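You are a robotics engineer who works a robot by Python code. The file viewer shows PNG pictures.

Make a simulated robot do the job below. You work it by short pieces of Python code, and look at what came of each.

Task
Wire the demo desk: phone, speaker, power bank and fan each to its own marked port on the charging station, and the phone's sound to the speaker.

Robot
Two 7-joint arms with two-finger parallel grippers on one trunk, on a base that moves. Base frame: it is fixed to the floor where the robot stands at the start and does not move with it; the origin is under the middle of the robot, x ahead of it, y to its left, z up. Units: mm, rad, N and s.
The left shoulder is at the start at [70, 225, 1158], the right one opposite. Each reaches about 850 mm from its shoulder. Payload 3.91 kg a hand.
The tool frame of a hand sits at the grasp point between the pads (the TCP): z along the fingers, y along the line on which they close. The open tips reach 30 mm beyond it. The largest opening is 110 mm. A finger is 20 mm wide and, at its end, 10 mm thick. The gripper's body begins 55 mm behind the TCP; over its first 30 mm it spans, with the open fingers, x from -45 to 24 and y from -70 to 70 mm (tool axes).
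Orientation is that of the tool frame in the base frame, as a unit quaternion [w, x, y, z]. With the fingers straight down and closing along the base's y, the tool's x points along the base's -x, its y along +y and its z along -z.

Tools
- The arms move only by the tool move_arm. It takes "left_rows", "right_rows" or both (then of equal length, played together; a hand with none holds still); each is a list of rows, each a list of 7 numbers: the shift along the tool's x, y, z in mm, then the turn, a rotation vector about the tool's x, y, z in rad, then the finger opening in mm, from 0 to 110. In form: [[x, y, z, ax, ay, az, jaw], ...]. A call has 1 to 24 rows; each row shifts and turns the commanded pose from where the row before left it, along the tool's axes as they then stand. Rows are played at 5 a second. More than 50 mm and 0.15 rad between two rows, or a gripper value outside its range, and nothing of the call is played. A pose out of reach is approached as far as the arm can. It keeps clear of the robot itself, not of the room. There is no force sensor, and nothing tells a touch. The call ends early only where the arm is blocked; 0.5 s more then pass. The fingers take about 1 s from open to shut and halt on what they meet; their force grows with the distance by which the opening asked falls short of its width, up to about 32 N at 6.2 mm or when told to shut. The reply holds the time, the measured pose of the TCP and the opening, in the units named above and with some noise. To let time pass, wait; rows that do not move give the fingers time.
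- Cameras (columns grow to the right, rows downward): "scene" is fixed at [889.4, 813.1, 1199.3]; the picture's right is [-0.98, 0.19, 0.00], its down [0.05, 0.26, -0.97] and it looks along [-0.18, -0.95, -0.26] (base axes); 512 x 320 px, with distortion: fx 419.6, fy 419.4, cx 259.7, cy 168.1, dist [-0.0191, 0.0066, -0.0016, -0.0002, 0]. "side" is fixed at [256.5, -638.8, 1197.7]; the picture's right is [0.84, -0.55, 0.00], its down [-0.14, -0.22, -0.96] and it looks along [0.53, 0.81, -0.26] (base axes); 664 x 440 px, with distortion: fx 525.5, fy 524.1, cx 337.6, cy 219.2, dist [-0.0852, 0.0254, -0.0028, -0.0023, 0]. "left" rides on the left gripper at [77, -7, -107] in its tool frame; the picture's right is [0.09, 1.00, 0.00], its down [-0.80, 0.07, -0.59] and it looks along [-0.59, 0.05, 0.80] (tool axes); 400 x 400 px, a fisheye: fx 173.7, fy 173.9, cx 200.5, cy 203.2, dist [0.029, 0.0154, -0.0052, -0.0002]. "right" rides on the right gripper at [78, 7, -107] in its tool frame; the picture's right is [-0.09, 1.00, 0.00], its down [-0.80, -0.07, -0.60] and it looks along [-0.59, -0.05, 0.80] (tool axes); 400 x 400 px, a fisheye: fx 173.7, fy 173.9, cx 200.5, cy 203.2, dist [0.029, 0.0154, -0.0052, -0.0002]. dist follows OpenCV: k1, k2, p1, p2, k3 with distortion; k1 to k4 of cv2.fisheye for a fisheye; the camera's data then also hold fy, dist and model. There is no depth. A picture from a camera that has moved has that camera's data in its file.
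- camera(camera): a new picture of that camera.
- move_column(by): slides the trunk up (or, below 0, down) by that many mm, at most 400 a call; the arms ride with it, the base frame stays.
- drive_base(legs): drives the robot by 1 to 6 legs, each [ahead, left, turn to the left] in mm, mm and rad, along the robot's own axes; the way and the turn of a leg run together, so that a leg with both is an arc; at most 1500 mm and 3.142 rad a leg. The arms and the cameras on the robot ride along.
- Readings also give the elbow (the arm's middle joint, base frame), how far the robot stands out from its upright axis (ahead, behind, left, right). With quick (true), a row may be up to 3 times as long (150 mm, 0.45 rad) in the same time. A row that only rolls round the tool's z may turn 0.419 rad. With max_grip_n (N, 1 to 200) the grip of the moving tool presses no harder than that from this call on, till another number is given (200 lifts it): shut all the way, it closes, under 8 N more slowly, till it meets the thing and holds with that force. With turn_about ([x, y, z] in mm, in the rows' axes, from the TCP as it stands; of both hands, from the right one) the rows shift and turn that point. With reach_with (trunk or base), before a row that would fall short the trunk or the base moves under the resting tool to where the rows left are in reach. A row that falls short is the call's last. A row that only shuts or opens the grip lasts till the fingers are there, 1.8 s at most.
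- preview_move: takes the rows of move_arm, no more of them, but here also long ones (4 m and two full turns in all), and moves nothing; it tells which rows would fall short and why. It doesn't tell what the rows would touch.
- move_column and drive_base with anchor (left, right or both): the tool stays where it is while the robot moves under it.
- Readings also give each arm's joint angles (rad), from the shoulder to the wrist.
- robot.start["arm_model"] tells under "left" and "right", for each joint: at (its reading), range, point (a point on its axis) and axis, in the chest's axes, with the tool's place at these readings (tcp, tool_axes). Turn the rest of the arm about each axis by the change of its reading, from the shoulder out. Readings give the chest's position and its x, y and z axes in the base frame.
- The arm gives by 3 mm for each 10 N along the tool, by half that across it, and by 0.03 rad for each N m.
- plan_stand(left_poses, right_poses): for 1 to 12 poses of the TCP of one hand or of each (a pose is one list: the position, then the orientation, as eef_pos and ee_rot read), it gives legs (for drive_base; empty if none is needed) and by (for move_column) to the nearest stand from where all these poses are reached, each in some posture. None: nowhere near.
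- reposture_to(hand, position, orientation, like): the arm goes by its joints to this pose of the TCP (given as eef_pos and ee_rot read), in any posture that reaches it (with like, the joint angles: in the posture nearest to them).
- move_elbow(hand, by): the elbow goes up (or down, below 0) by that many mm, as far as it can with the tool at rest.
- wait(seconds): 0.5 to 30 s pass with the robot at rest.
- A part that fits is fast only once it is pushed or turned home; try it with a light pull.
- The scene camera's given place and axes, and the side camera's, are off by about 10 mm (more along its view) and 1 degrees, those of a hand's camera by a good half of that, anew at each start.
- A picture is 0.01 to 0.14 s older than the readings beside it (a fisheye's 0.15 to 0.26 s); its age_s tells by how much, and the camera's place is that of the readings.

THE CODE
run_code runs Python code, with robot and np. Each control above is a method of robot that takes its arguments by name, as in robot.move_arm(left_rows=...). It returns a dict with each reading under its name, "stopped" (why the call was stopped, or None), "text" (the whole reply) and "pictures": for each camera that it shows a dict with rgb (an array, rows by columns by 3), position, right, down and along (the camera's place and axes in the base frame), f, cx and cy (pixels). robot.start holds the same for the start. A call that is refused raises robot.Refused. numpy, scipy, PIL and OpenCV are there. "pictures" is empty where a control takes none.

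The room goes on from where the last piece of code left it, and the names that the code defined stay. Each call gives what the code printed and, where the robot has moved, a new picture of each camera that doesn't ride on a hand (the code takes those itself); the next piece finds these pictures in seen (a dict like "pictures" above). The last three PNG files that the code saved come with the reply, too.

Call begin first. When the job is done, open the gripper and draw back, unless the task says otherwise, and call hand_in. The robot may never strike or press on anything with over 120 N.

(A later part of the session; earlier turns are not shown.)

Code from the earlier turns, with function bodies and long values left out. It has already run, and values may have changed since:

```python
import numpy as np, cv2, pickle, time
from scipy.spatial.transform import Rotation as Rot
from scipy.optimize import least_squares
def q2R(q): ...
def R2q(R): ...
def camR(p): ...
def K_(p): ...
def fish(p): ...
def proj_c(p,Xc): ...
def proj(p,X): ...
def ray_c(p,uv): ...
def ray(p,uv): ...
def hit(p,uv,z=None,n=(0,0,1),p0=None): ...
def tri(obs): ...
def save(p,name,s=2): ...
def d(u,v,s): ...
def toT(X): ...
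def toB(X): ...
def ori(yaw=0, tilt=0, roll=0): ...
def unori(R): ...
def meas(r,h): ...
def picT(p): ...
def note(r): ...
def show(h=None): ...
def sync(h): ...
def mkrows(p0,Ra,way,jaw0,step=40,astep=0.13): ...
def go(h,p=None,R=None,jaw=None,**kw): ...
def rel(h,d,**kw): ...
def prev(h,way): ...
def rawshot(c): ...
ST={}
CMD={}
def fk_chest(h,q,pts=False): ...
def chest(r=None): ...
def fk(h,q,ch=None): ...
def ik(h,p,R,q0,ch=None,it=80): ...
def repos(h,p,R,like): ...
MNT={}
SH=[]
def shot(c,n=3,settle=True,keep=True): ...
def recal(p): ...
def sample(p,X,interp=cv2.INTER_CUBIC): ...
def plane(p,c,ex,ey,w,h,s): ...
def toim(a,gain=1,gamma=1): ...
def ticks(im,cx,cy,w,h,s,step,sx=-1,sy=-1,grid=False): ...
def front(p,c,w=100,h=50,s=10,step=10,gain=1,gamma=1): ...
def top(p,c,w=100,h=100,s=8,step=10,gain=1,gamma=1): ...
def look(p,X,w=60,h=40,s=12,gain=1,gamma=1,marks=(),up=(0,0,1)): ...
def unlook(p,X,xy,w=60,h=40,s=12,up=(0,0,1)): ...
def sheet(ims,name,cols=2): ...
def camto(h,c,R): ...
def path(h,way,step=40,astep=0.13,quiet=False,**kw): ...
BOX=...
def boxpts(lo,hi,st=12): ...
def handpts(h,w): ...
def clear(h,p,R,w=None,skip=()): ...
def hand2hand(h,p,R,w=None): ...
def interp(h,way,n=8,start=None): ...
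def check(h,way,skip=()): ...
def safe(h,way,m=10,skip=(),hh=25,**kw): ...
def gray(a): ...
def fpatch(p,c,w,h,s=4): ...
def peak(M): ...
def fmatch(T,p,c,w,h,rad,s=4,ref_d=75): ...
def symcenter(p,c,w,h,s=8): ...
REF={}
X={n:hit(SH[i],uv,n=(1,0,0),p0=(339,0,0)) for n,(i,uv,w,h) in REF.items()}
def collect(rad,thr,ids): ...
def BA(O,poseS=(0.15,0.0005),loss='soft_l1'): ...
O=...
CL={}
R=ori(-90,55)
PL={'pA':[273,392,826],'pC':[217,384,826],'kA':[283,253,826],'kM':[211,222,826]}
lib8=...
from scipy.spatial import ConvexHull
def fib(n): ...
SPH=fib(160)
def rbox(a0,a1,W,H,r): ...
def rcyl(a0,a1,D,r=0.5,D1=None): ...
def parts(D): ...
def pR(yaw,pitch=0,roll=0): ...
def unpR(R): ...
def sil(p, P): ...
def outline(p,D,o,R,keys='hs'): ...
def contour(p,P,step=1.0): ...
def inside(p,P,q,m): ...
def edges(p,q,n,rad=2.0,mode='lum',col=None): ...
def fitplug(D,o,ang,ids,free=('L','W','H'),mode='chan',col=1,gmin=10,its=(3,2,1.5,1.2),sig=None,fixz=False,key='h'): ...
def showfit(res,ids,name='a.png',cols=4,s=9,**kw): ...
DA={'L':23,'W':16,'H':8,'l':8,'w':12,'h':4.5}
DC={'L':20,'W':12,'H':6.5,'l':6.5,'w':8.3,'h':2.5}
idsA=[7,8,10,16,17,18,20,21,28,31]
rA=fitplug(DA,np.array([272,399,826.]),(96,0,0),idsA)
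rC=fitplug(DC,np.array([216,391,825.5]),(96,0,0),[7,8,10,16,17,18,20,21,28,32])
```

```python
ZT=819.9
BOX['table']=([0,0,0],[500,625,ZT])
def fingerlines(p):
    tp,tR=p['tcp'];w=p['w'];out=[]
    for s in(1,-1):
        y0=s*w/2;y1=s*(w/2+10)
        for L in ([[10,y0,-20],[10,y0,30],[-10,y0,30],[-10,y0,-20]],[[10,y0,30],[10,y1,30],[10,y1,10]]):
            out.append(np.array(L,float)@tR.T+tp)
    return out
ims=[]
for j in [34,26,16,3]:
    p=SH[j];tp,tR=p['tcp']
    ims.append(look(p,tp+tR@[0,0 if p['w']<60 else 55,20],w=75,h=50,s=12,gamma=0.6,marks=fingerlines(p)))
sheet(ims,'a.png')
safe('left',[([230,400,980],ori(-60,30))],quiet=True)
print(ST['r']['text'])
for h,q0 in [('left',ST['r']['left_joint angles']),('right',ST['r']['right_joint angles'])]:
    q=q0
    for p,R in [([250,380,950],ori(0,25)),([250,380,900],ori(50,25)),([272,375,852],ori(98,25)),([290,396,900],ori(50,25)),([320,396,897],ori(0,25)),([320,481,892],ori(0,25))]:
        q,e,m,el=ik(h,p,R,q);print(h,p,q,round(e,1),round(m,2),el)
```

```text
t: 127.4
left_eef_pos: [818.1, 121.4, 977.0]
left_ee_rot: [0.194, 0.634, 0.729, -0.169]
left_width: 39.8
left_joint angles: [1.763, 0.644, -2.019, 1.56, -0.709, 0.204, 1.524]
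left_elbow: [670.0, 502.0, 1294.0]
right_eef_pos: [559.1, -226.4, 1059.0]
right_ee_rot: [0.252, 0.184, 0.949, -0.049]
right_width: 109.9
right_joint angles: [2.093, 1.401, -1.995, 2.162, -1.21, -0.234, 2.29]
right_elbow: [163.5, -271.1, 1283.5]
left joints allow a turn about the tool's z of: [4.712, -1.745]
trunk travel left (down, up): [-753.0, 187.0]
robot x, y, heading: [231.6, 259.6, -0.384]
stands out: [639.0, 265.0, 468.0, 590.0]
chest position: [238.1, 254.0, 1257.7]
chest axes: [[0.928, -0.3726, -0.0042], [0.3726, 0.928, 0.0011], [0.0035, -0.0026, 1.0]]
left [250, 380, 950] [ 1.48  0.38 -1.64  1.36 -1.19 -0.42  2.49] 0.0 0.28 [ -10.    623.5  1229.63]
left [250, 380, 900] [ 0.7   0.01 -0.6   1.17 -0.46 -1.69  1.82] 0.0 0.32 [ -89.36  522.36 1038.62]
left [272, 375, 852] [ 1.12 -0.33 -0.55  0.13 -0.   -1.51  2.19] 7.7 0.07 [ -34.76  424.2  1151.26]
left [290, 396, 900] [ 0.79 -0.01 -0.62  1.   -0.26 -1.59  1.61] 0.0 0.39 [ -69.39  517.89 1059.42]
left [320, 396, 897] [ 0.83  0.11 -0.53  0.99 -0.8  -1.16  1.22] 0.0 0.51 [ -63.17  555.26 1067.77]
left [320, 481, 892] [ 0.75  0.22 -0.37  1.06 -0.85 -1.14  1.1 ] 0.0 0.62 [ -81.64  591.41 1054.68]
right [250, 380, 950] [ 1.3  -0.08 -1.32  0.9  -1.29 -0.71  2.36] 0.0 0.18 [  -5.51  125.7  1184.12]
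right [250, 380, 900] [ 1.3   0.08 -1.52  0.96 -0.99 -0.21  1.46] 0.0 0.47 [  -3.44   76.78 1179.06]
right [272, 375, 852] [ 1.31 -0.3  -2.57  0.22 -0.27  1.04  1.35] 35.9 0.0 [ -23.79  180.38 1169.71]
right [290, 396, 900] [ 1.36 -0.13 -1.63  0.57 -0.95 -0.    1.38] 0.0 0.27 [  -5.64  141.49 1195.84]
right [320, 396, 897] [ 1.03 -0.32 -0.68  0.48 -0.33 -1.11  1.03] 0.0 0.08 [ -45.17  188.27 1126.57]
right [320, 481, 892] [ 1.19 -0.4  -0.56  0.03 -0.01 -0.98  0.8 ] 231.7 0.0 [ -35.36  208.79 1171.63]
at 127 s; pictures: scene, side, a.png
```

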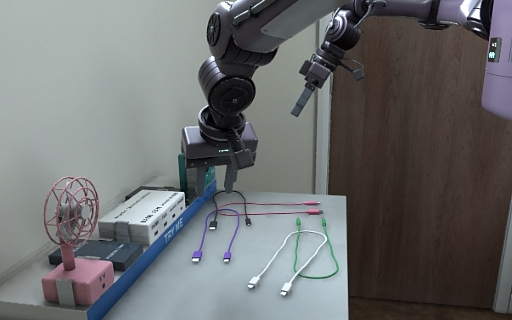

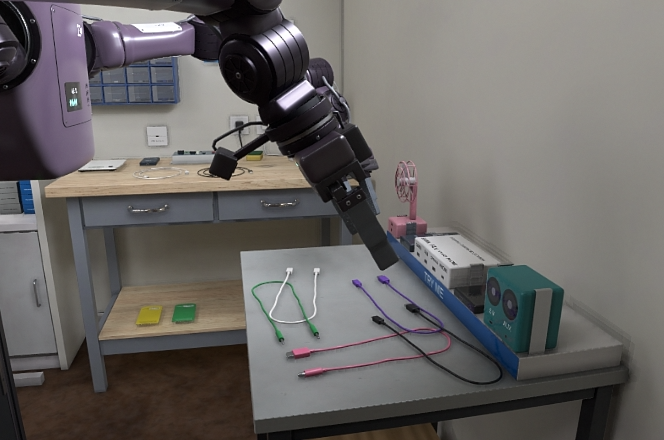

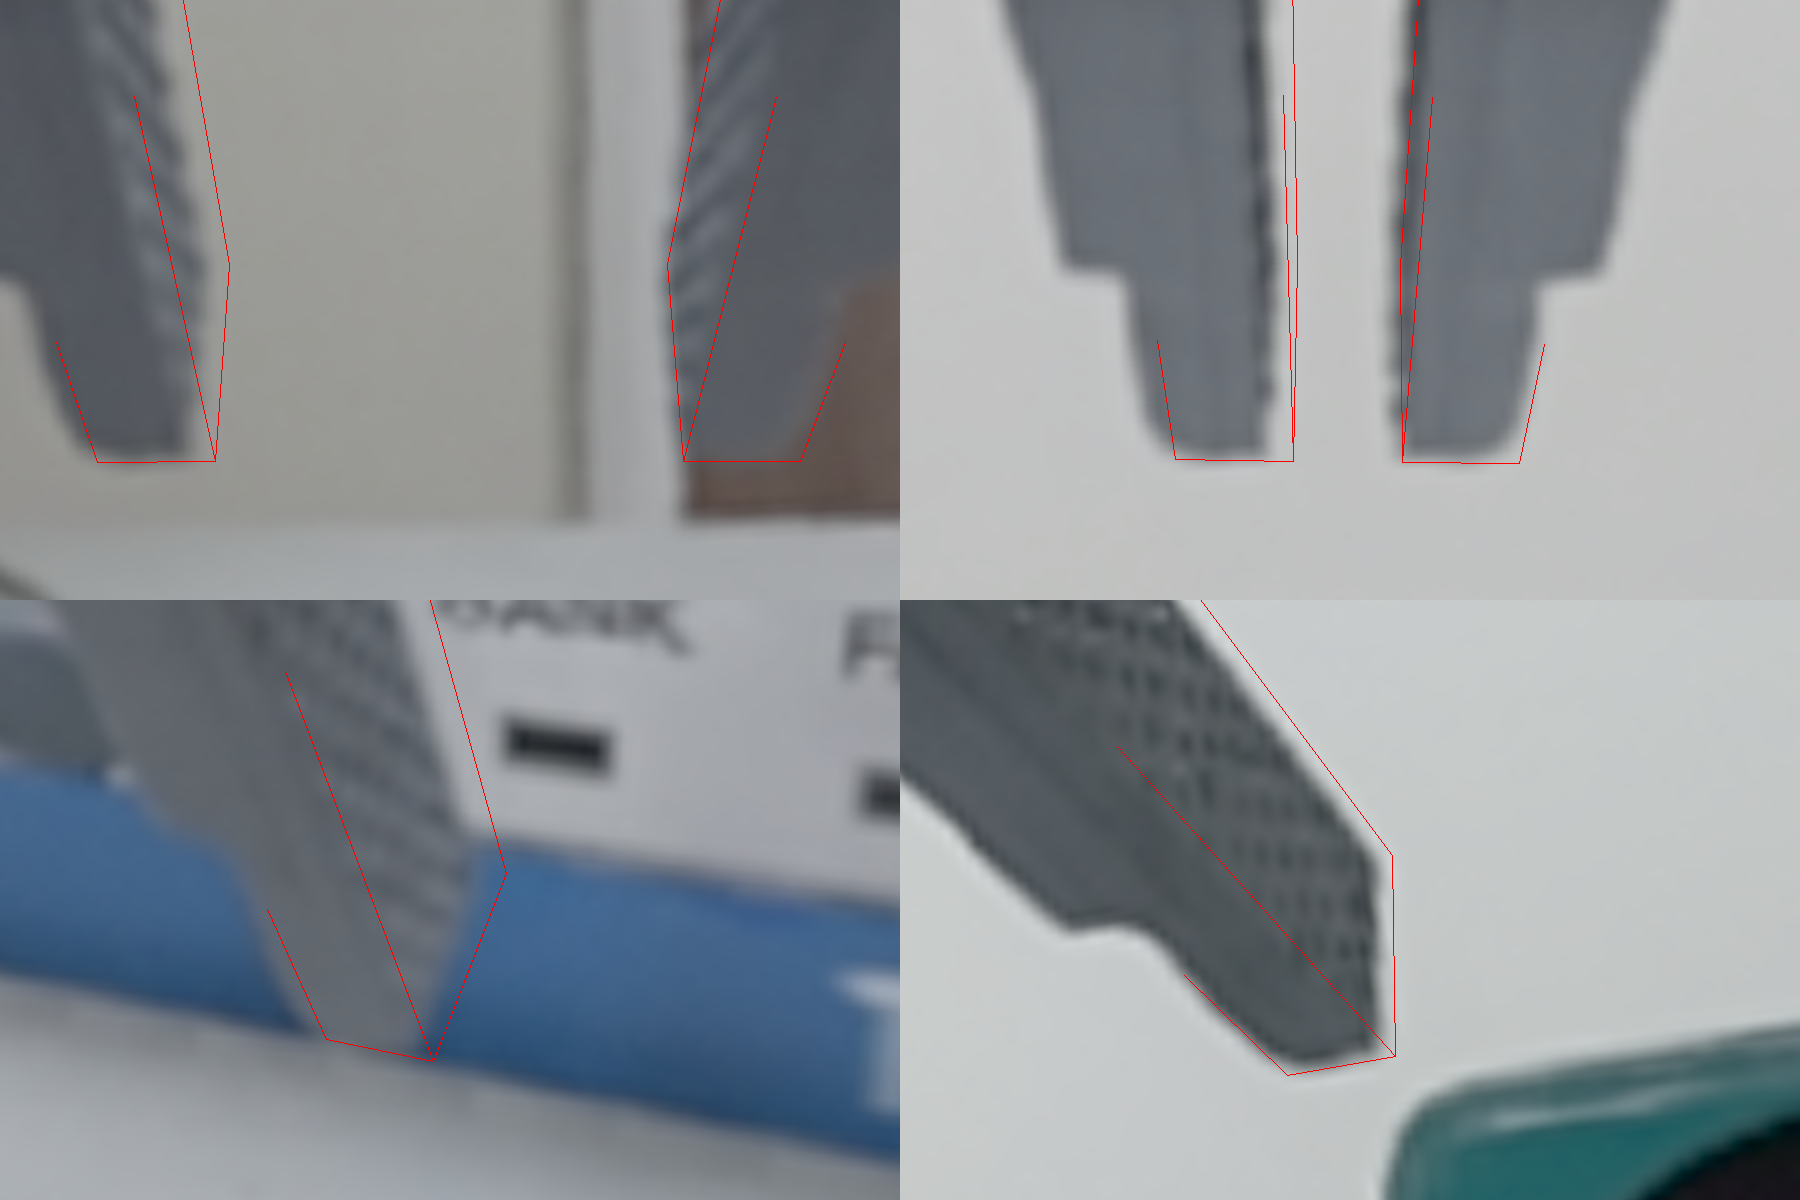

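```python
safe('left',[([150,480,1020],ori(0,60),14)],quiet=True)
safe('right',[([150,100,1020],ori(0,60),14)],quiet=True)
r=note(robot.drive_base(legs=[[50,0,0]])); r=note(robot.move_column(by=-30)); note(robot.wait(seconds=1)); sync('left');sync('right');show();print(chest()[0])
FS={h:shot(h,4)['id'] for h in ['left','right']}
def fingercentre(p):
    # mirror symmetry of the fingers about y=0, on the plane x=10 of the tool
    tp,tR=p['tcp'];out=[]
    for z in(-10,5,20):
        I=gray(plane(p,tp+tR@[10,0,z],tR[:,1],tR[:,2],70,6,10)).mean(0); y=(np.arange(700)+.5)/10-35
        g=np.gradient(cv2.GaussianBlur(I[None],(0,0),3)[0]); 
        a=np.argmin(g[:260]); b=440+np.argmax(g[440:]); out.append((z,y[a],y[b],(y[a]+y[b])/2))
    I=gray(plane(p,tp+tR@[10,p['w']/2+5,28],tR[:,1],tR[:,2],4,14,10)).mean(1); z=(np.arange(140)+.5)/10+21
    I2=gray(plane(p,tp+tR@[10,-p['w']/2-4,28],tR[:,1],tR[:,2],4,14,10)).mean(1)
    return np.array(out),z[np.argmax(np.gradient(I))],z[np.argmax(np.gradient(I2))]
for h in FS: print(h,SH[FS[h]]['w'],*fingercentre(SH[FS[h]]))
sheet([look(SH[j],SH[j]['tcp'][0]+SH[j]['tcp'][1]@[0,0,20],w=75,h=50,s=12,gamma=0.6,marks=fingerlines(SH[j])) for j in FS.values()],'a.png')
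```

```text
left t 134.8 pos [200.62 478.83 988.2 ] ori [-0.   59.88 -0.1 ] w 14.0 | err [0. 0. 0.] [0. 0. 0.] q [ 1.64  1.06 -2.04  2.27 -0.39 -1.1   2.15]
right t 134.8 pos [199.39 100.19 992.6 ] ori [-0.19 59.97  0.3 ] w 14.5 | err [0. 0. 0.] [0. 0. 0.] q [ 1.75  1.19 -2.19  2.3  -0.22 -1.01  1.98]
[-311.64  304.96 1228.9 ]
left 14.0 [[-10.   -19.95  22.75   1.4 ]
 [  5.   -15.85  18.65   1.4 ]
 [ 20.   -16.05  18.75   1.35]] 29.95 30.05
right 14.5 [[-10.   -21.75  21.85   0.05]
 [  5.   -17.75  17.65  -0.05]
 [ 20.   -17.85  17.75  -0.05]] 28.65 28.05
at 136 s; pictures: scene, side, a.png
```

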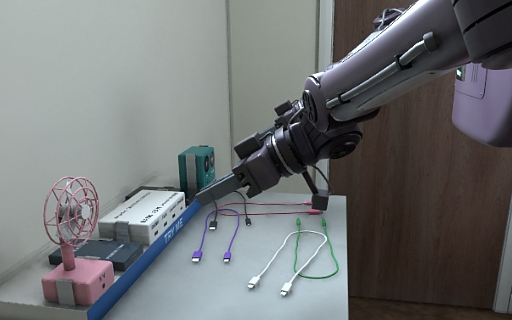

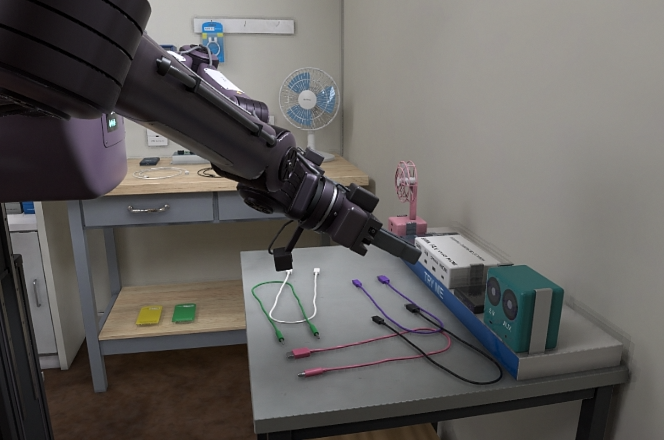

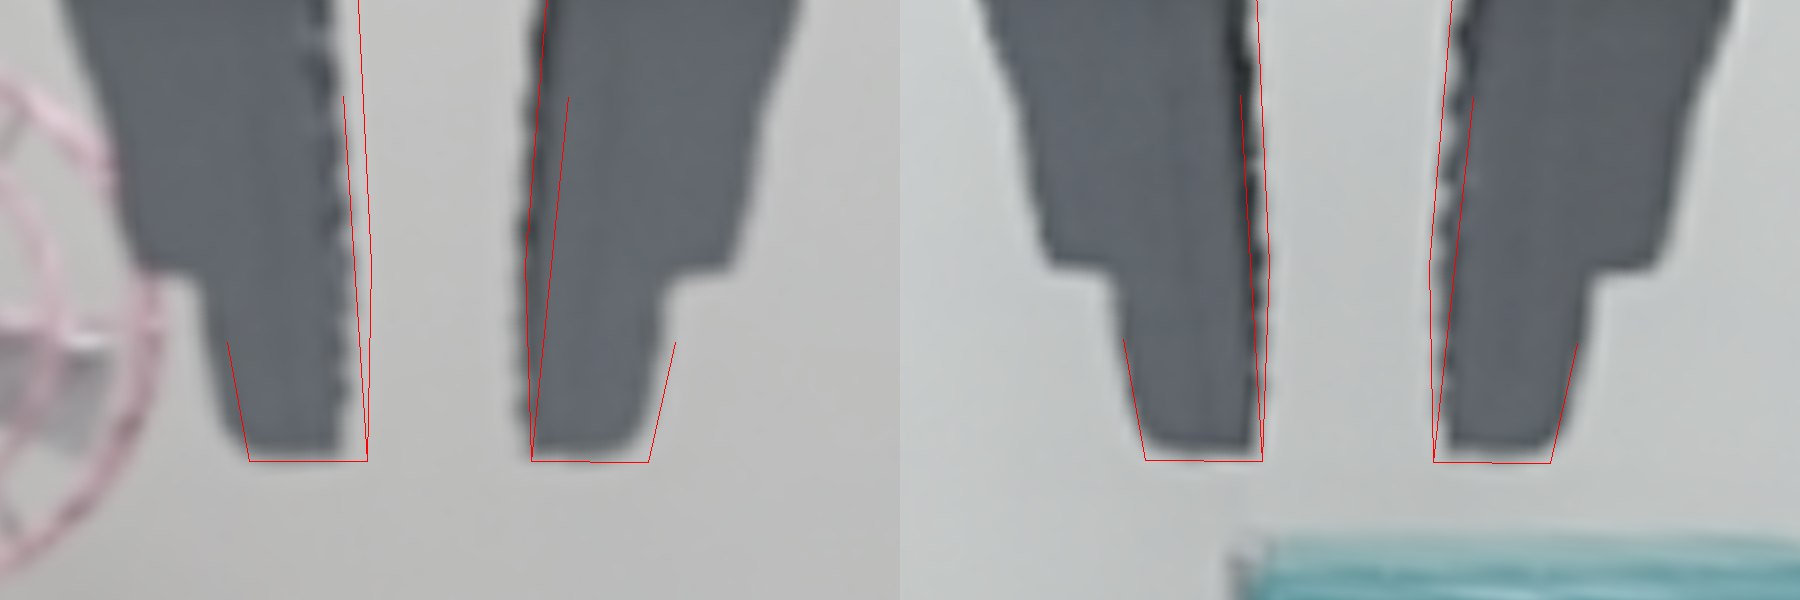

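```python
FC={}
for h,(y,z) in {'left':(1.38,30.0),'right':(-0.02,28.35)}.items():
    p=SH[FS[h]];tp,tR=p['tcp'];FC[h]=ray_c(p,proj(p,tp+tR@[10,y,z]))[0]
for p in SH:
    if 'tcp0' in p: p['tcp']=p.pop('tcp0'); recal(p)
def BA2(O,poseS=(0.6,0.0015)):
    names=list(X); ids=sorted({o[1] for o in O}); x0=np.r_[np.zeros(12),np.concatenate([X[n] for n in names]),np.zeros(6*len(ids))]
    by={j:[o for o in O if o[1]==j] for j in ids}; nb=12+3*len(names); M0=dict(MNT)
    def mounts(x): return {h:(M0[h][0]+x[6*k:6*k+3],Rot.from_rotvec(x[6*k+3:6*k+6]/100).as_matrix()@M0[h][1]) for k,h in enumerate(['left','right'])}
    def f(x):
        M=mounts(x); P=x[12:nb].reshape(-1,3); res=[]
        for k,j in enumerate(ids):
            p=SH[j];tp,tR=p['tcp'];m=M[p['cam']];e=x[nb+6*k:nb+6*k+6]
            tp=tp+e[:3]*poseS[0]; tR=Rot.from_rotvec(e[3:]*poseS[1]).as_matrix()@tR
            Y=P[[names.index(o[0]) for o in by[j]]]
            res.append((proj_c(p,(Y-(tp+tR@m[0]))@(tR@m[1]))-np.array([o[2] for o in by[j]])).ravel())
        fc=[]
        for h in M:
            v=M[h][1]@FC[h]; fc.append(M[h][0]+v*(10-M[h][0][0])/v[0])
        return np.r_[np.concatenate(res)/0.12,x[nb:],fc[0][1]/0.1,fc[1][1]/0.1,(fc[0][2]-fc[1][2])/0.3,(fc[0][2]-29.3)/1.0]
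    r=least_squares(f,x0,loss='soft_l1',f_scale=2,max_nfev=40)
    MNT.update(mounts(r.x)); print(r.x[:12],r.fun[-4:])
    for n,P in zip(names,r.x[12:nb].reshape(-1,3)): X[n]=P
    for k,j in enumerate(ids):
        e=r.x[nb+6*k:nb+6*k+6]; p=SH[j]; p['tcp0']=p['tcp']; p['tcp']=(p['tcp'][0]+e[:3]*poseS[0],Rot.from_rotvec(e[3:]*poseS[1]).as_matrix()@p['tcp'][1])
    for p in SH: recal(p)
BA2(O)
for n in X: print(n,X[n])
print({h:MNT[h][0] for h in MNT})
# extra landmarks, on the known front planes
lib9 = r'''
def uface(v): return FACE[0]+FACE[1]*v
def refine(p,rad=3.5,thr=0.85,skip=(),verbose=True,sp=0.7,sr=0.002):
    if 'tcp0' in p: p['tcp']=p['tcp0']; recal(p)
    p['tcp0']=p['tcp']; tp0,tR0=p['tcp']; m=MNT[p['cam']]
    for it in range(2):
        Ob=[]
        for n,(i,uv,w,h) in REF.items():
            if n in skip or n in GONE: continue
            dv=X[n]-p['position']; D=np.linalg.norm(dv)
            if D>330 or dv[0]/D<0.45: continue
            q=proj(p,X[n])[0]
            if np.hypot(q[0]-200,q[1]-200)>190: continue
            c=hit(SH[i],uv,n=(1,0,0),p0=X[n]); T=fpatch(SH[i],c,w,h)
            c2,sc=fmatch(T,p,X[n],w,h,rad,ref_d=np.linalg.norm(c-SH[i]['position']))
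            if sc>thr: Ob.append((n,proj(p,c2)[0],sc))
        if not Ob:
            if verbose: print('refine: none')
            p['lm']=[]; return p
        Y=np.array([X[o[0]] for o in Ob]);U=np.array([o[1] for o in Ob])
        def f(e):
            tR=Rot.from_rotvec(e[3:]*sr).as_matrix()@tR0; tp=tp0+e[:3]*sp
            return np.r_[(proj_c(p,(Y-(tp+tR@m[0]))@(tR@m[1]))-U).ravel()/0.12,e]
        r=least_squares(lambda e:np.r_[np.arcsinh(f(e)[:-6]/1.5)*1.5,e],np.zeros(6));e=r.x
        p['tcp']=(tp0+e[:3]*sp,Rot.from_rotvec(e[3:]*sr).as_matrix()@tR0); recal(p); rad=2
    p['lm']=[o[0] for o in Ob]; rs=f(e)[:-6].reshape(-1,2)*0.12
    if verbose: print('refine',p.get('id'),'d',e[:3]*sp,np.degrees(e[3:]*sr),{o[0]:round(float(np.hypot(*q)),2) for o,q in zip(Ob,rs)})
    return p
'''
open('/workdir/lib9.py','w').write(lib9); exec(lib9); GONE=set()
PORTS=['micro','aux','phC','phJ','sPH','sSPK','sFAN','sBANK','bankC','fanB']
A=np.array([X[n] for n in PORTS]); k=np.polyfit(A[:,1],A[:,0],1); FACE=(k[1],k[0]); print(FACE,np.degrees(k[0]))
front(SH[8],[342,320,840],w=160,h=45,s=10,step=5).save('a.png')
for j in [27,28,29,30,31,32,33,34]: refine(SH[j])
```

```text
[-0.68 -1.32  0.03 -0.09 -0.03  0.11 -0.13 -0.02  0.22 -0.06  0.01  0.16] [ 1.09 -0.71  0.83 -0.71]
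micro [342.58  87.42 869.36]
aux [342.38  43.35 869.36]
t5v [342.81  87.6  885.75]
taux [342.65  43.14 885.71]
phC [343.02 190.4  862.84]
phJ [343.04 156.37 862.81]
sSPK [343.78 311.14 869.17]
sPH [343.56 269.24 869.19]
tSPK [344.02 311.24 886.04]
tPH [343.78 269.44 886.08]
sBANK [344.49 395.07 869.1 ]
sFAN [344.17 353.02 869.12]
tBANK [344.71 395.23 885.87]
tFAN [344.48 352.98 885.9 ]
bankC [344.81 479.7  864.14]
fanB [345.41 573.33 868.07]
tfan [345.76 573.42 881.83]
{'left': array([  80.17,    0.05, -110.22]), 'right': array([  82.44,    1.22, -112.03])}
(np.float64(342.061221199715), np.float64(0.0058149781425979995)) 0.33317370553168796
refine: none
refine 28 d [-0.85 -0.35 -1.73] [-0.05  0.05 -0.04] {'sBANK': 0.1, 'sFAN': 0.04, 'tBANK': 0.14, 'tFAN': 0.06, 'fanB': 0.14, 'tfan': 0.1}
refine: none
refine 30 d [-0.07 -0.43  0.79] [-0.11 -0.03 -0.08] {'aux': 0.08, 'taux': 0.06, 'sPH': 0.09, 'sBANK': 0.07}
refine 31 d [-0.32 -0.65 -0.36] [-0.07 -0.02  0.05] {'sSPK': 0.02, 'sPH': 0.17, 'tSPK': 0.06, 'sBANK': 0.15, 'sFAN': 0.06, 'tBANK': 0.08, 'tFAN': 0.06}
refine 32 d [ 0.43 -1.23 -0.25] [-0.08 -0.    0.01] {'sSPK': 0.06, 'sPH': 0.26, 'tSPK': 0.1, 'sFAN': 0.06, 'tFAN': 0.07}
refine 33 d [-0.92  0.51 -0.34] [-0.17  0.02 -0.02] {'phC': 0.15, 'sPH': 0.08}
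refine 34 d [ 0.46 -1.75  0.51] [-0.06 -0.03  0.05] {'micro': 0.06, 'aux': 0.11, 'phC': 0.16}
at 136 s; pictures: a.png
```

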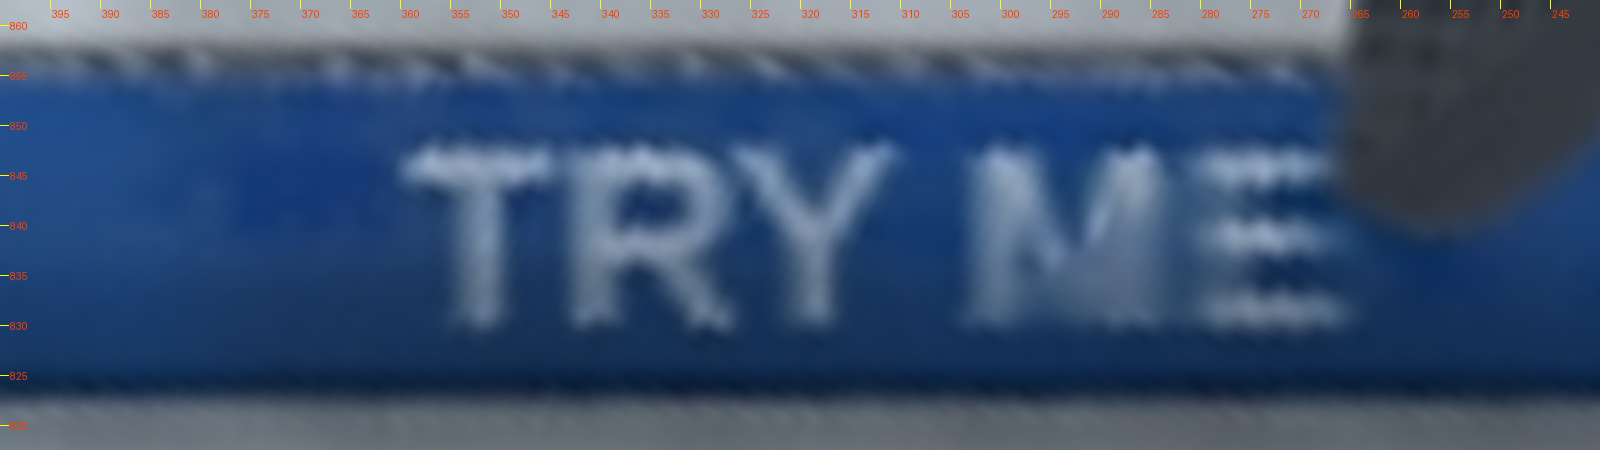

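```python
rA=fitplug(rA[0],rA[1],(98,0,0),idsA)
rC=fitplug(rC[0],rC[1],(98.5,0,0),[7,8,10,16,17,18,20,21,28,32])
idk=[7,9,11,12,13,15,19,30,33]
kA=fitplug(rA[0],np.array([279,258,824.2]),(99,0,0),idk,mode='dark',its=(4,3,2,1.5,1.2))
DM={'L':20,'W':10.5,'H':7,'l':5.5,'w':6.9,'h':1.9}
idm=[7,8,9,11,12,13,15,30,34]
kM=fitplug(DM,np.array([208,228,824.]),(105,0,0),idm,mode='dark',its=(4,3,2,1.5,1.2))
showfit(kA,idk[1:]); showfit(kM,idm[1:],'b.png')
```

```text
o [270.37 397.09 824.51] yaw 98.11 {'L': 23.12, 'W': 14.98, 'H': 7.79, 'l': 8.0, 'w': 12.0, 'h': 4.5} med 0.09378969536955595 bottom 820.6132469841212
o [214.99 389.77 824.26] yaw 98.5 {'L': 21.18, 'W': 11.67, 'H': 7.37, 'l': 6.5, 'w': 8.3, 'h': 2.5} med 0.08331678012877818 bottom 820.5787375787588
o [279.92 258.18 825.57] yaw 102.34 {'L': 23.2, 'W': 15.36, 'H': 7.81, 'l': 8.0, 'w': 12.0, 'h': 4.5} med 0.16011635394578205 bottom 821.662719041669
o [208.86 226.33 824.58] yaw 109.31 {'L': 20.44, 'W': 10.42, 'H': 7.61, 'l': 5.5, 'w': 6.9, 'h': 1.9} med 0.11967755325611168 bottom 820.7732048481029
at 136 s; pictures: a.png, b.png
```

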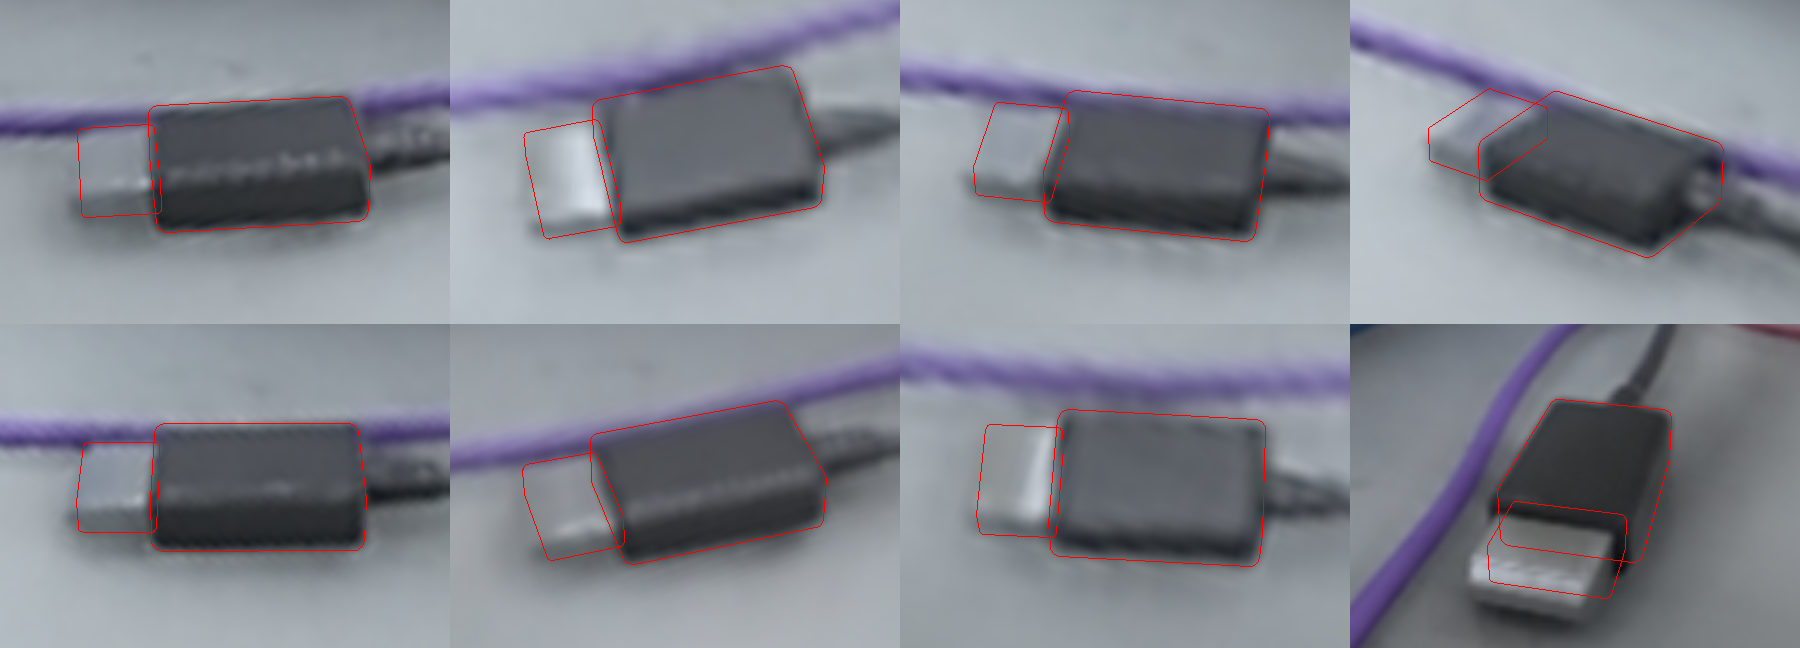

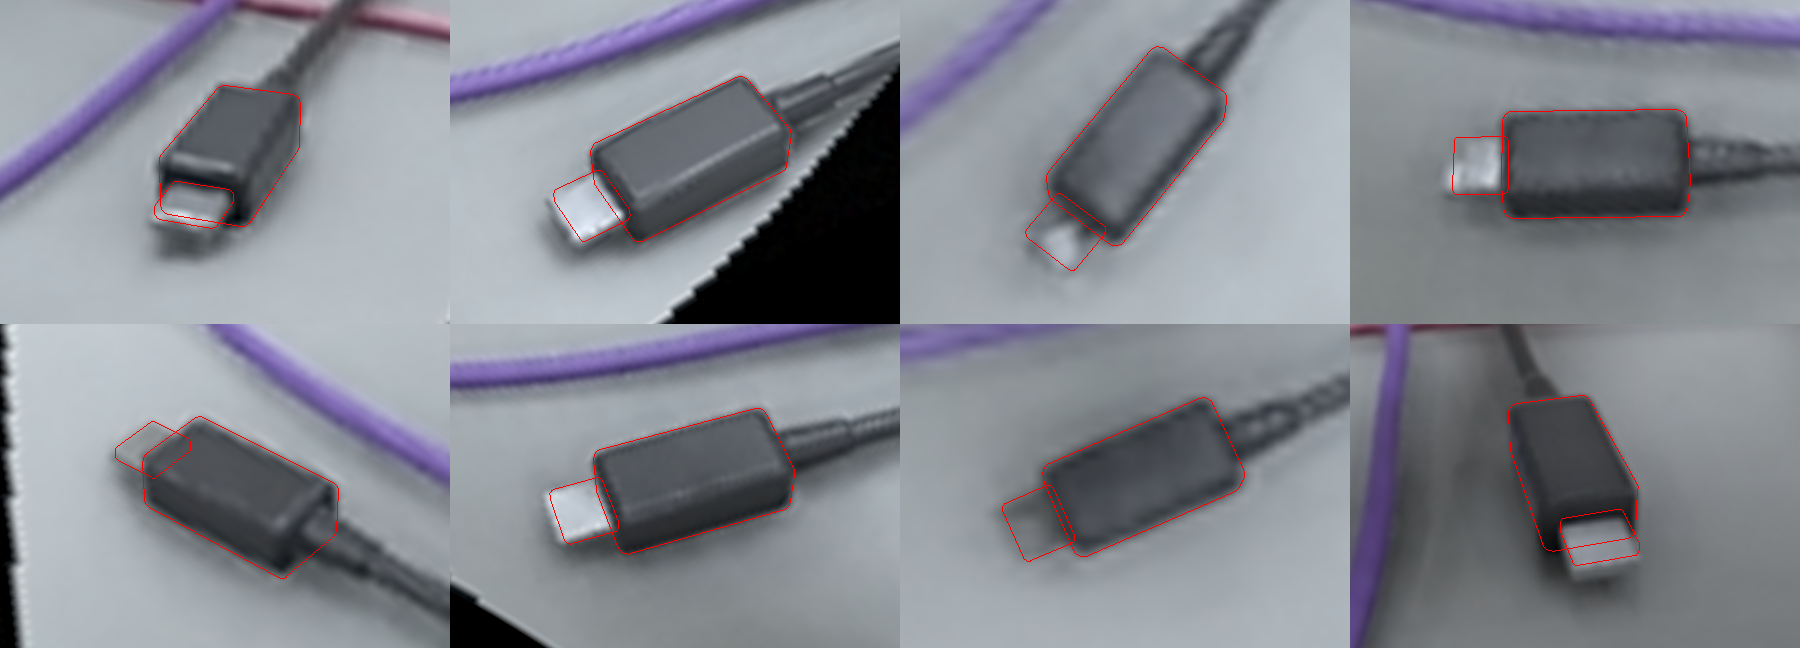

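```python
ZT=820.6; BOX['table']=([0,0,0],[500,625,ZT])
DA={'L':23.1,'W':15.0,'H':7.8,'l':8.0,'w':12.0,'h':4.5}; DC={'L':21.15,'W':11.7,'H':7.4,'l':6.5,'w':8.3,'h':2.5}; DM={'L':20.2,'W':10.4,'H':7.5,'l':6.0,'w':6.9,'h':1.9}
def grasppose(o,yaw,tilt=25,a=-20.5,zc=1.2):
    R=ori(yaw,tilt); c=np.array(o,float)+pR(yaw)@[a,0,0]; c[2]=ZT+zc
    return c-R@[10,0,30],R
safe('right',[([130,0,1060],ori(0,35))],quiet=True)
g,Rg=grasppose(rA[1],98.1); print(g)
way=[([230,400,950],ori(30,30),30),(g+[0,0,50],Rg)]
print(check('left',way),prev('left',way+[(g,Rg)]))
safe('left',way)
p=refine(shot('left'))
look(p,rA[1],w=120,h=90,s=9,marks=outline(p,DA,rA[1],rA[2])+fingerlines(p)).save('a.png')
```

```text
[273.76 373.21 853.22]
((38.3, 'fing', 'station'), 181.4) every row is in reach
left t 143.0 pos [272.69 373.89 904.1 ] ori [98.31 25.44 -0.16] w 29.8 | err [-1.08  0.67  0.88] [ 0.46 -0.09  0.21] q [ 0.81 -0.11 -0.64  1.02  0.06 -2.02  2.15]
refine: none
at 144 s; pictures: scene, side, a.png
```

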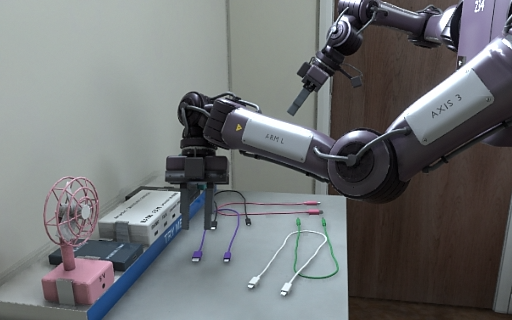

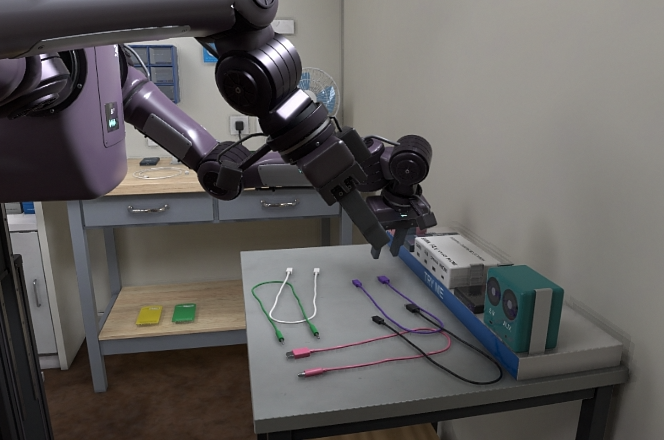

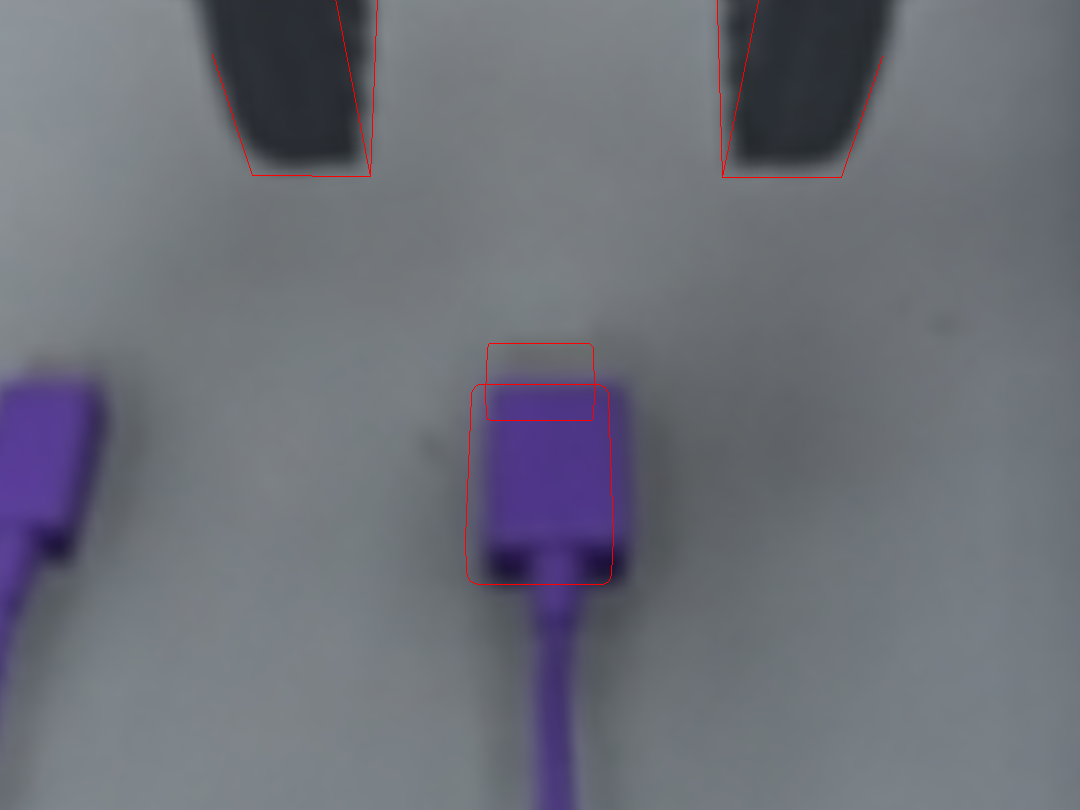

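```python
def fit1(p,D,o,ang,**kw):
    o=np.array(o,float); kw.setdefault('its',(3,2,1.5,1.2))
    r=fitplug(D,o,ang,[p['id']],free=(),fixz=True,**kw); return r[1]+r[3][p['id']],r[2]
def delta(p,g,Rg):
    # move in the command that brings the hand seen in p to (g,Rg)
    tp,tR=p['tcp']; return CMD[p['cam']][0]+(g-tp),Rg@tR.T@CMD[p['cam']][1]
def handview(p,D,o,R,name='a.png',w=80,h=60,s=12,gamma=0.6,extra=()):
    im=look(p,o,w=w,h=h,s=s,gamma=gamma,marks=outline(p,D,o,R)+list(extra)); im2=look(p,o,w=w,h=h,s=s,gamma=gamma)
    sheet([im,im2],name)
o,R=fit1(p,DA,rA[1]+[1.5,0,0],(98,0,0),gmin=5)
g,Rg=grasppose(o,98.1)
c,Rc_=delta(p,g+[0,0,10],Rg); go('left',c,Rg)
p=refine(shot('left')); o,R=fit1(p,DA,o,(98,0,0),gmin=5)
handview(p,DA,o,R,extra=fingerlines(p)); print(p['tcp'][0],unori(p['tcp'][1]),grasppose(o,98.1)[0])
```

```text
o [272.41 397.39 824.52] yaw 97.3 {'L': 23.1, 'W': 15.0, 'H': 7.8, 'l': 8.0, 'w': 12.0, 'h': 4.5} med 0.2190147408413406 bottom 820.6191422832842
left t 145.0 pos [273.74 374.74 863.6 ] ori [98.11 25.08  0.01] w 29.8 | err [-1.37  0.91  1.18] [0.08 0.02 0.01] q [ 0.78 -0.12 -0.65  0.93  0.07 -1.92  2.15]
refine 38 d [-0.73 -0.23 -0.86] [ 0.03  0.03 -0.03] {'sSPK': 0.02}
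o [271.01 396.8  824.59] yaw 98.24 {'L': 23.1, 'W': 15.0, 'H': 7.8, 'l': 8.0, 'w': 12.0, 'h': 4.5} med 0.1486090162775024 bottom 820.6865757480934
[274.59 374.15 862.45] [98.12 25.11  0.01] [274.41 372.93 853.22]
at 146 s; pictures: scene, side, a.png
```

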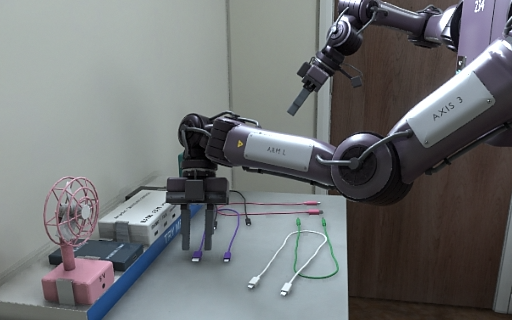

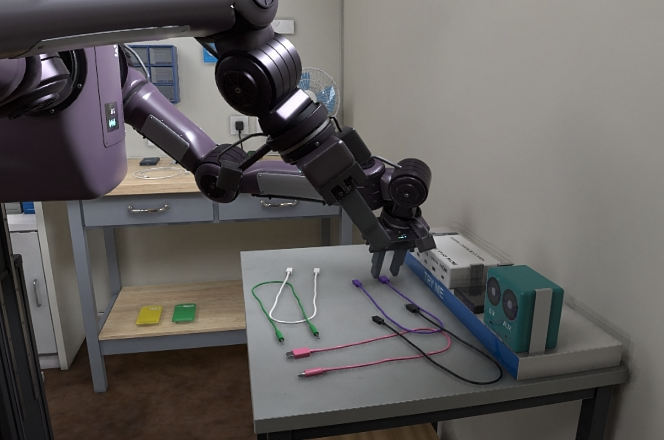

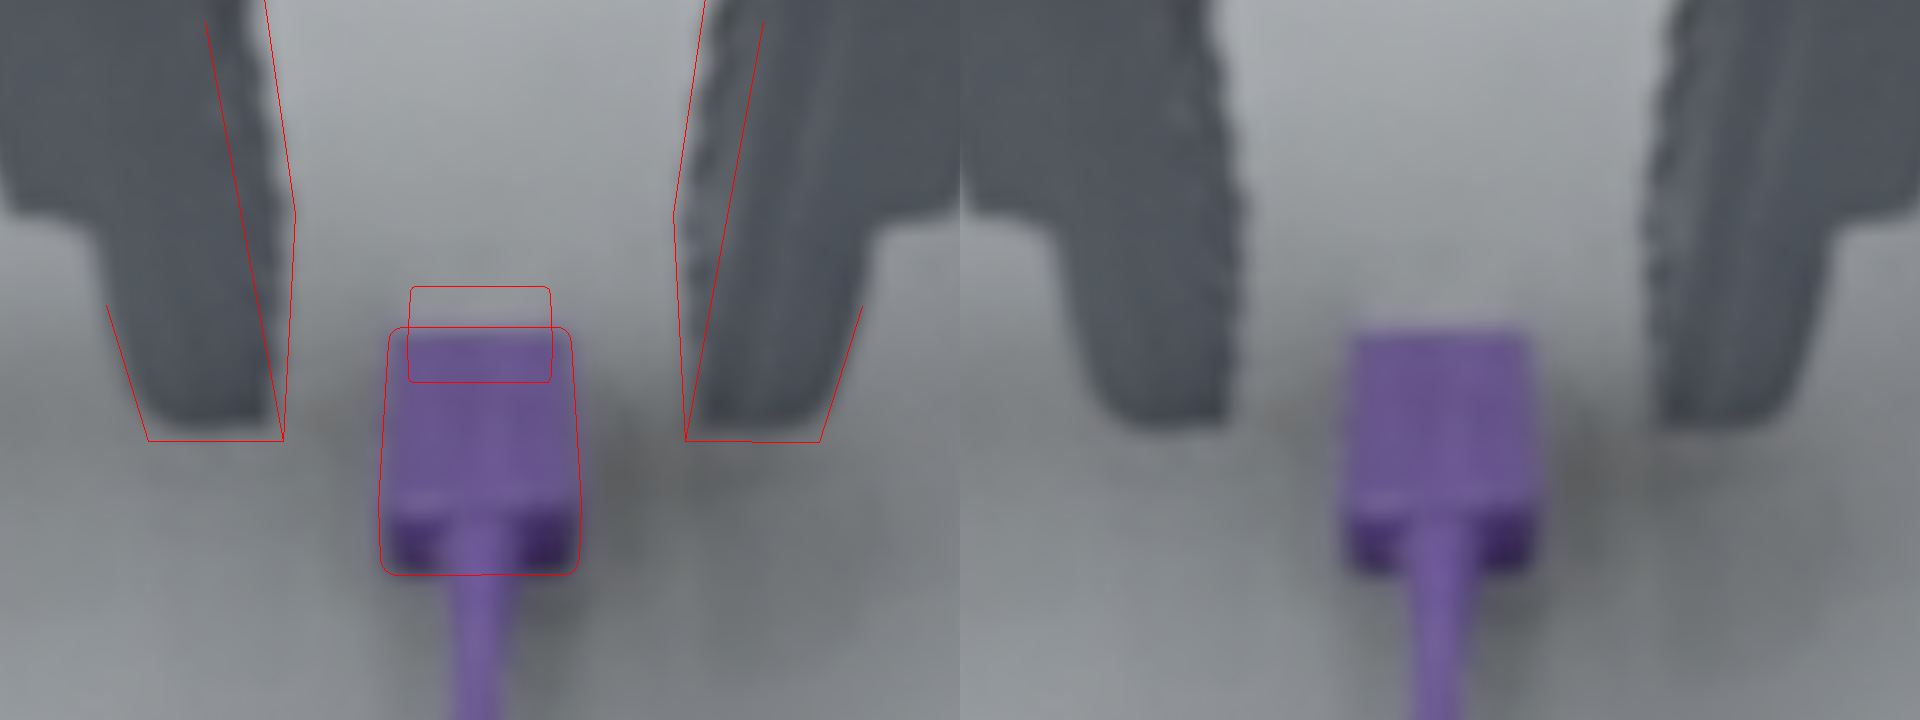

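```python
g,Rg=grasppose(o,98.1); c,_=delta(p,g,Rg); go('left',c,step=5)
p1=refine(shot('left')); o1,R1=fit1(p1,DA,o,(98,0,0),gmin=5)
def inhand(p,o,R): tp,tR=p['tcp']; return (o-tp)@tR,tR.T@R
print('tcp',p1['tcp'][0],'inhand',inhand(p1,o1,R1)[0])
go('left',jaw=0); p2=shot('left'); show('left')
rel('left',[0,0,25],step=10); p3=shot('left')
H=inhand(p1,o1,R1)
def held(p,H): tp,tR=p['tcp']; return tp+tR@H[0],tR@H[1]
sheet([look(q,held(q,H)[0],w=50,h=50,s=12,gamma=0.6,marks=outline(q,DA,*held(q,H))) for q in(p1,p2,p3)],'a.png',3)
```

```text
left t 146.2 pos [274.87 375.42 853.5 ] ori [98.11 25.08  0.01] w 29.8 | err [-0.05  2.8   0.32] [0.08 0.02 0.01] q [ 0.78 -0.12 -0.65  0.9   0.08 -1.89  2.15]
refine 39 d [-1.35  0.36 -1.01] [ 0.03  0.02 -0.03] {'sSPK': 0.02}
o [270.31 402.75 824.49] yaw 97.71 {'L': 23.1, 'W': 15.0, 'H': 7.8, 'l': 8.0, 'w': 12.0, 'h': 4.5} med 0.1233018135258026 bottom 820.5916952626023
tcp [274.68 373.5  853.23] inhand [-12.53   0.23  43.07]
left t 147.5 pos [274.89 375.1  853.7 ] ori [98.08 25.1  -0.15] w 14.2 | err [-0.03  2.49  0.52] [ 0.12 -0.13 -0.02] q [ 0.78 -0.12 -0.65  0.9   0.08 -1.89  2.15]
left t 148.0 pos [274.93 375.01 853.7 ] ori [98.11 25.08  0.01] w 14.2 | err [0.01 2.39 0.52] [0.08 0.02 0.01] q [ 0.78 -0.12 -0.65  0.9   0.08 -1.89  2.15]
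left t 149.0 pos [274.58 373.47 878.3 ] ori [98.11 25.08  0.01] w 14.2 | err [-0.34  0.85  0.12] [0.08 0.02 0.01] q [ 0.79 -0.11 -0.65  0.96  0.08 -1.96  2.14]
at 150 s; pictures: scene, side, a.png
```

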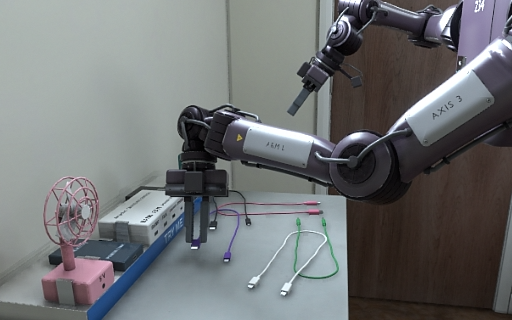

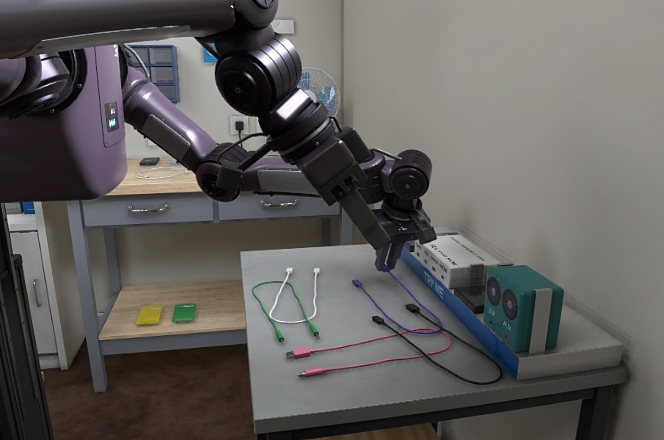

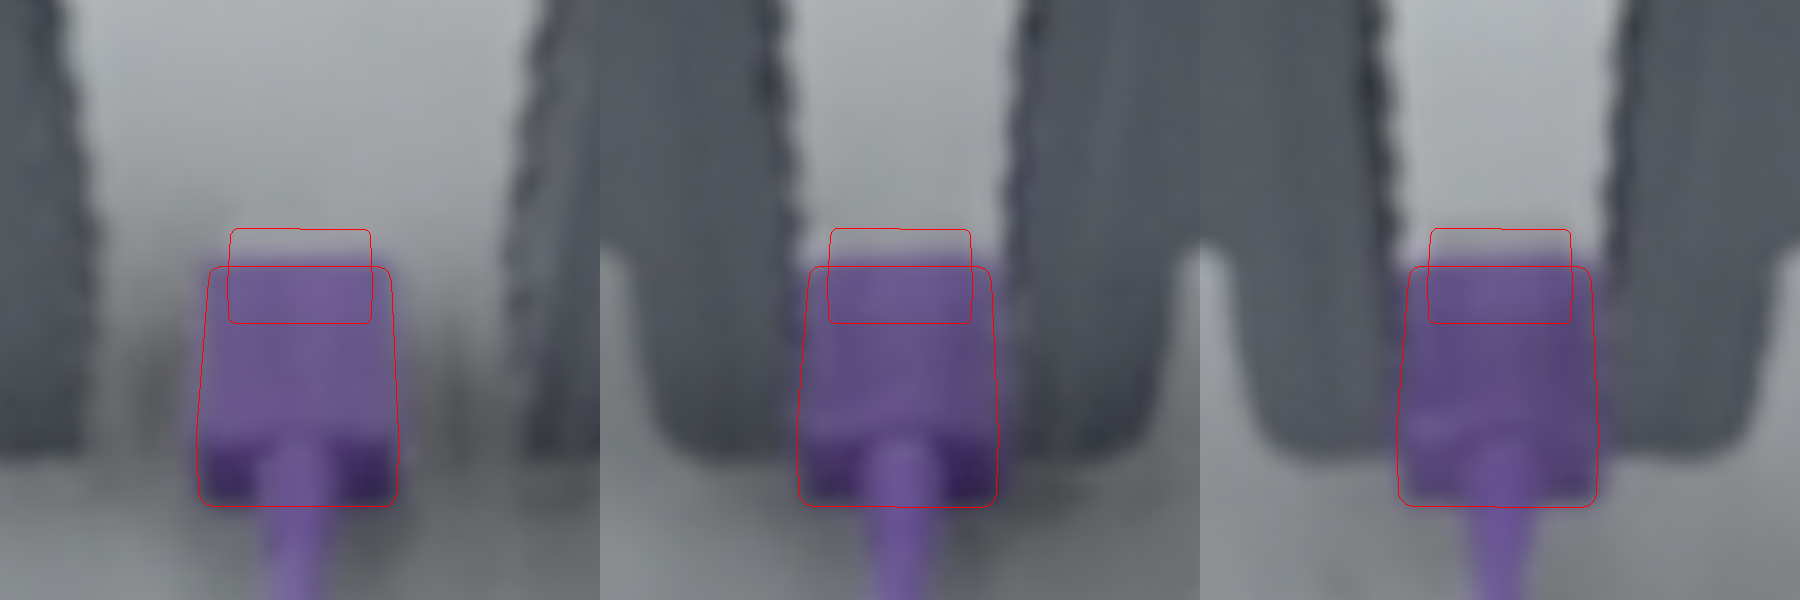

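```python
lib10 = r'''
def rob(r,c=1.5): return np.sign(r)*c*np.sqrt(np.log1p((r/c)**2))
def fit1(p,D,o,ang,mode='chan',col=1,gmin=5,its=(3,2,1.5,1.2),syaw=3,quiet=False):
    # one view, plug lying at the known height; a free edge bias is allowed
    x=np.r_[o[0],o[1],ang[0],0.]; pp=parts(D)
    def un(x): return np.array([x[0],x[1],o[2]]),pR(x[2],ang[1],ang[2])
    for rad in its:
        oo,R=un(x); i0,i1,t,q,n=contour(p,pp['h']@R.T+oo,0.7); ok=np.ones(len(q),bool)
        ok&=~inside(p,pp['r']@R.T+oo,q,1.2)
        off,g=edges(p,q,n,rad,mode,col); ok&=g>gmin
        Y=(pp['h'][i0]*(1-t[:,None])+pp['h'][i1]*t[:,None])[ok]; Q=(q+off[:,None]*n)[ok]; N=n[ok]
        def f(x):
            oo,R=un(x); return np.r_[rob((((proj(p,Y@R.T+oo)-Q)*N).sum(1)+x[3])/0.4),(x[2]-ang[0])/syaw,x[3]/0.3]
        r=least_squares(f,x);x=r.x
    if not quiet: print('fit1',x,'n',ok.sum(),'med',round(np.median(np.abs(r.fun))*0.4,2))
    return un(x)
def inhand(p,o,R): tp,tR=p['tcp']; return (o-tp)@tR,tR.T@R
def held(p,H): tp,tR=p['tcp']; return tp+tR@H[0],tR@H[1]
def tcpfor(H,o,R): tR=R@H[1].T; return np.array(o,float)-tR@H[0],tR
RP=pR(-0.33)
def portpose(n,D,gap): return X[n]-RP[:,0]*(D['l']+gap),RP
'''
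open('/workdir/lib10.py','w').write(lib10); exec(lib10)
for q in (SH[38],p1):
    o1,R1=fit1(q,DA,np.array([270.5,397,824.5]),(98.1,0,0))
H=inhand(p1,o1,R1); print(H[0],unpR(p1['tcp'][1]@H[1]))
H=(H[0]*[1,0,1],ori(0,25.08).T)
tp,tR=tcpfor(H,*portpose('sBANK',DA,30)); print(tp,unori(tR))
safe('left',[(tp+[-10,-10,0],ori(50,25)),(tp,tR)],step=15,astep=0.09)
p=refine(shot('left'))
handview(p,DA,*held(p,H))
```

```text
fit1 [271.05 396.67  98.16  -0.11] n 82 med 0.1
fit1 [271.08 396.64  98.13  -0.27] n 79 med 0.15
[-9.07  0.33 35.94] [98.13 -0.    0.  ]
[283.05 395.42 897.81] [-0.33 25.08  0.  ]
left t 154.0 pos [284.89 395.75 899.  ] ori [-0.3  24.94  0.09] w 14.2 | err [1.84 0.33 1.19] [0.09 0.14 0.03] q [ 0.46  0.02 -0.26  1.53 -0.79 -1.53  1.05]
refine 42 d [-0.36  0.49  0.41] [ 0.01 -0.01 -0.  ] {'sSPK': 0.05, 'sPH': 0.04, 'tPH': 0.06, 'sBANK': 0.13, 'bankC': 0.12, 'fanB': 0.01, 'tfan': 0.06}
at 155 s; pictures: scene, side, a.png
```

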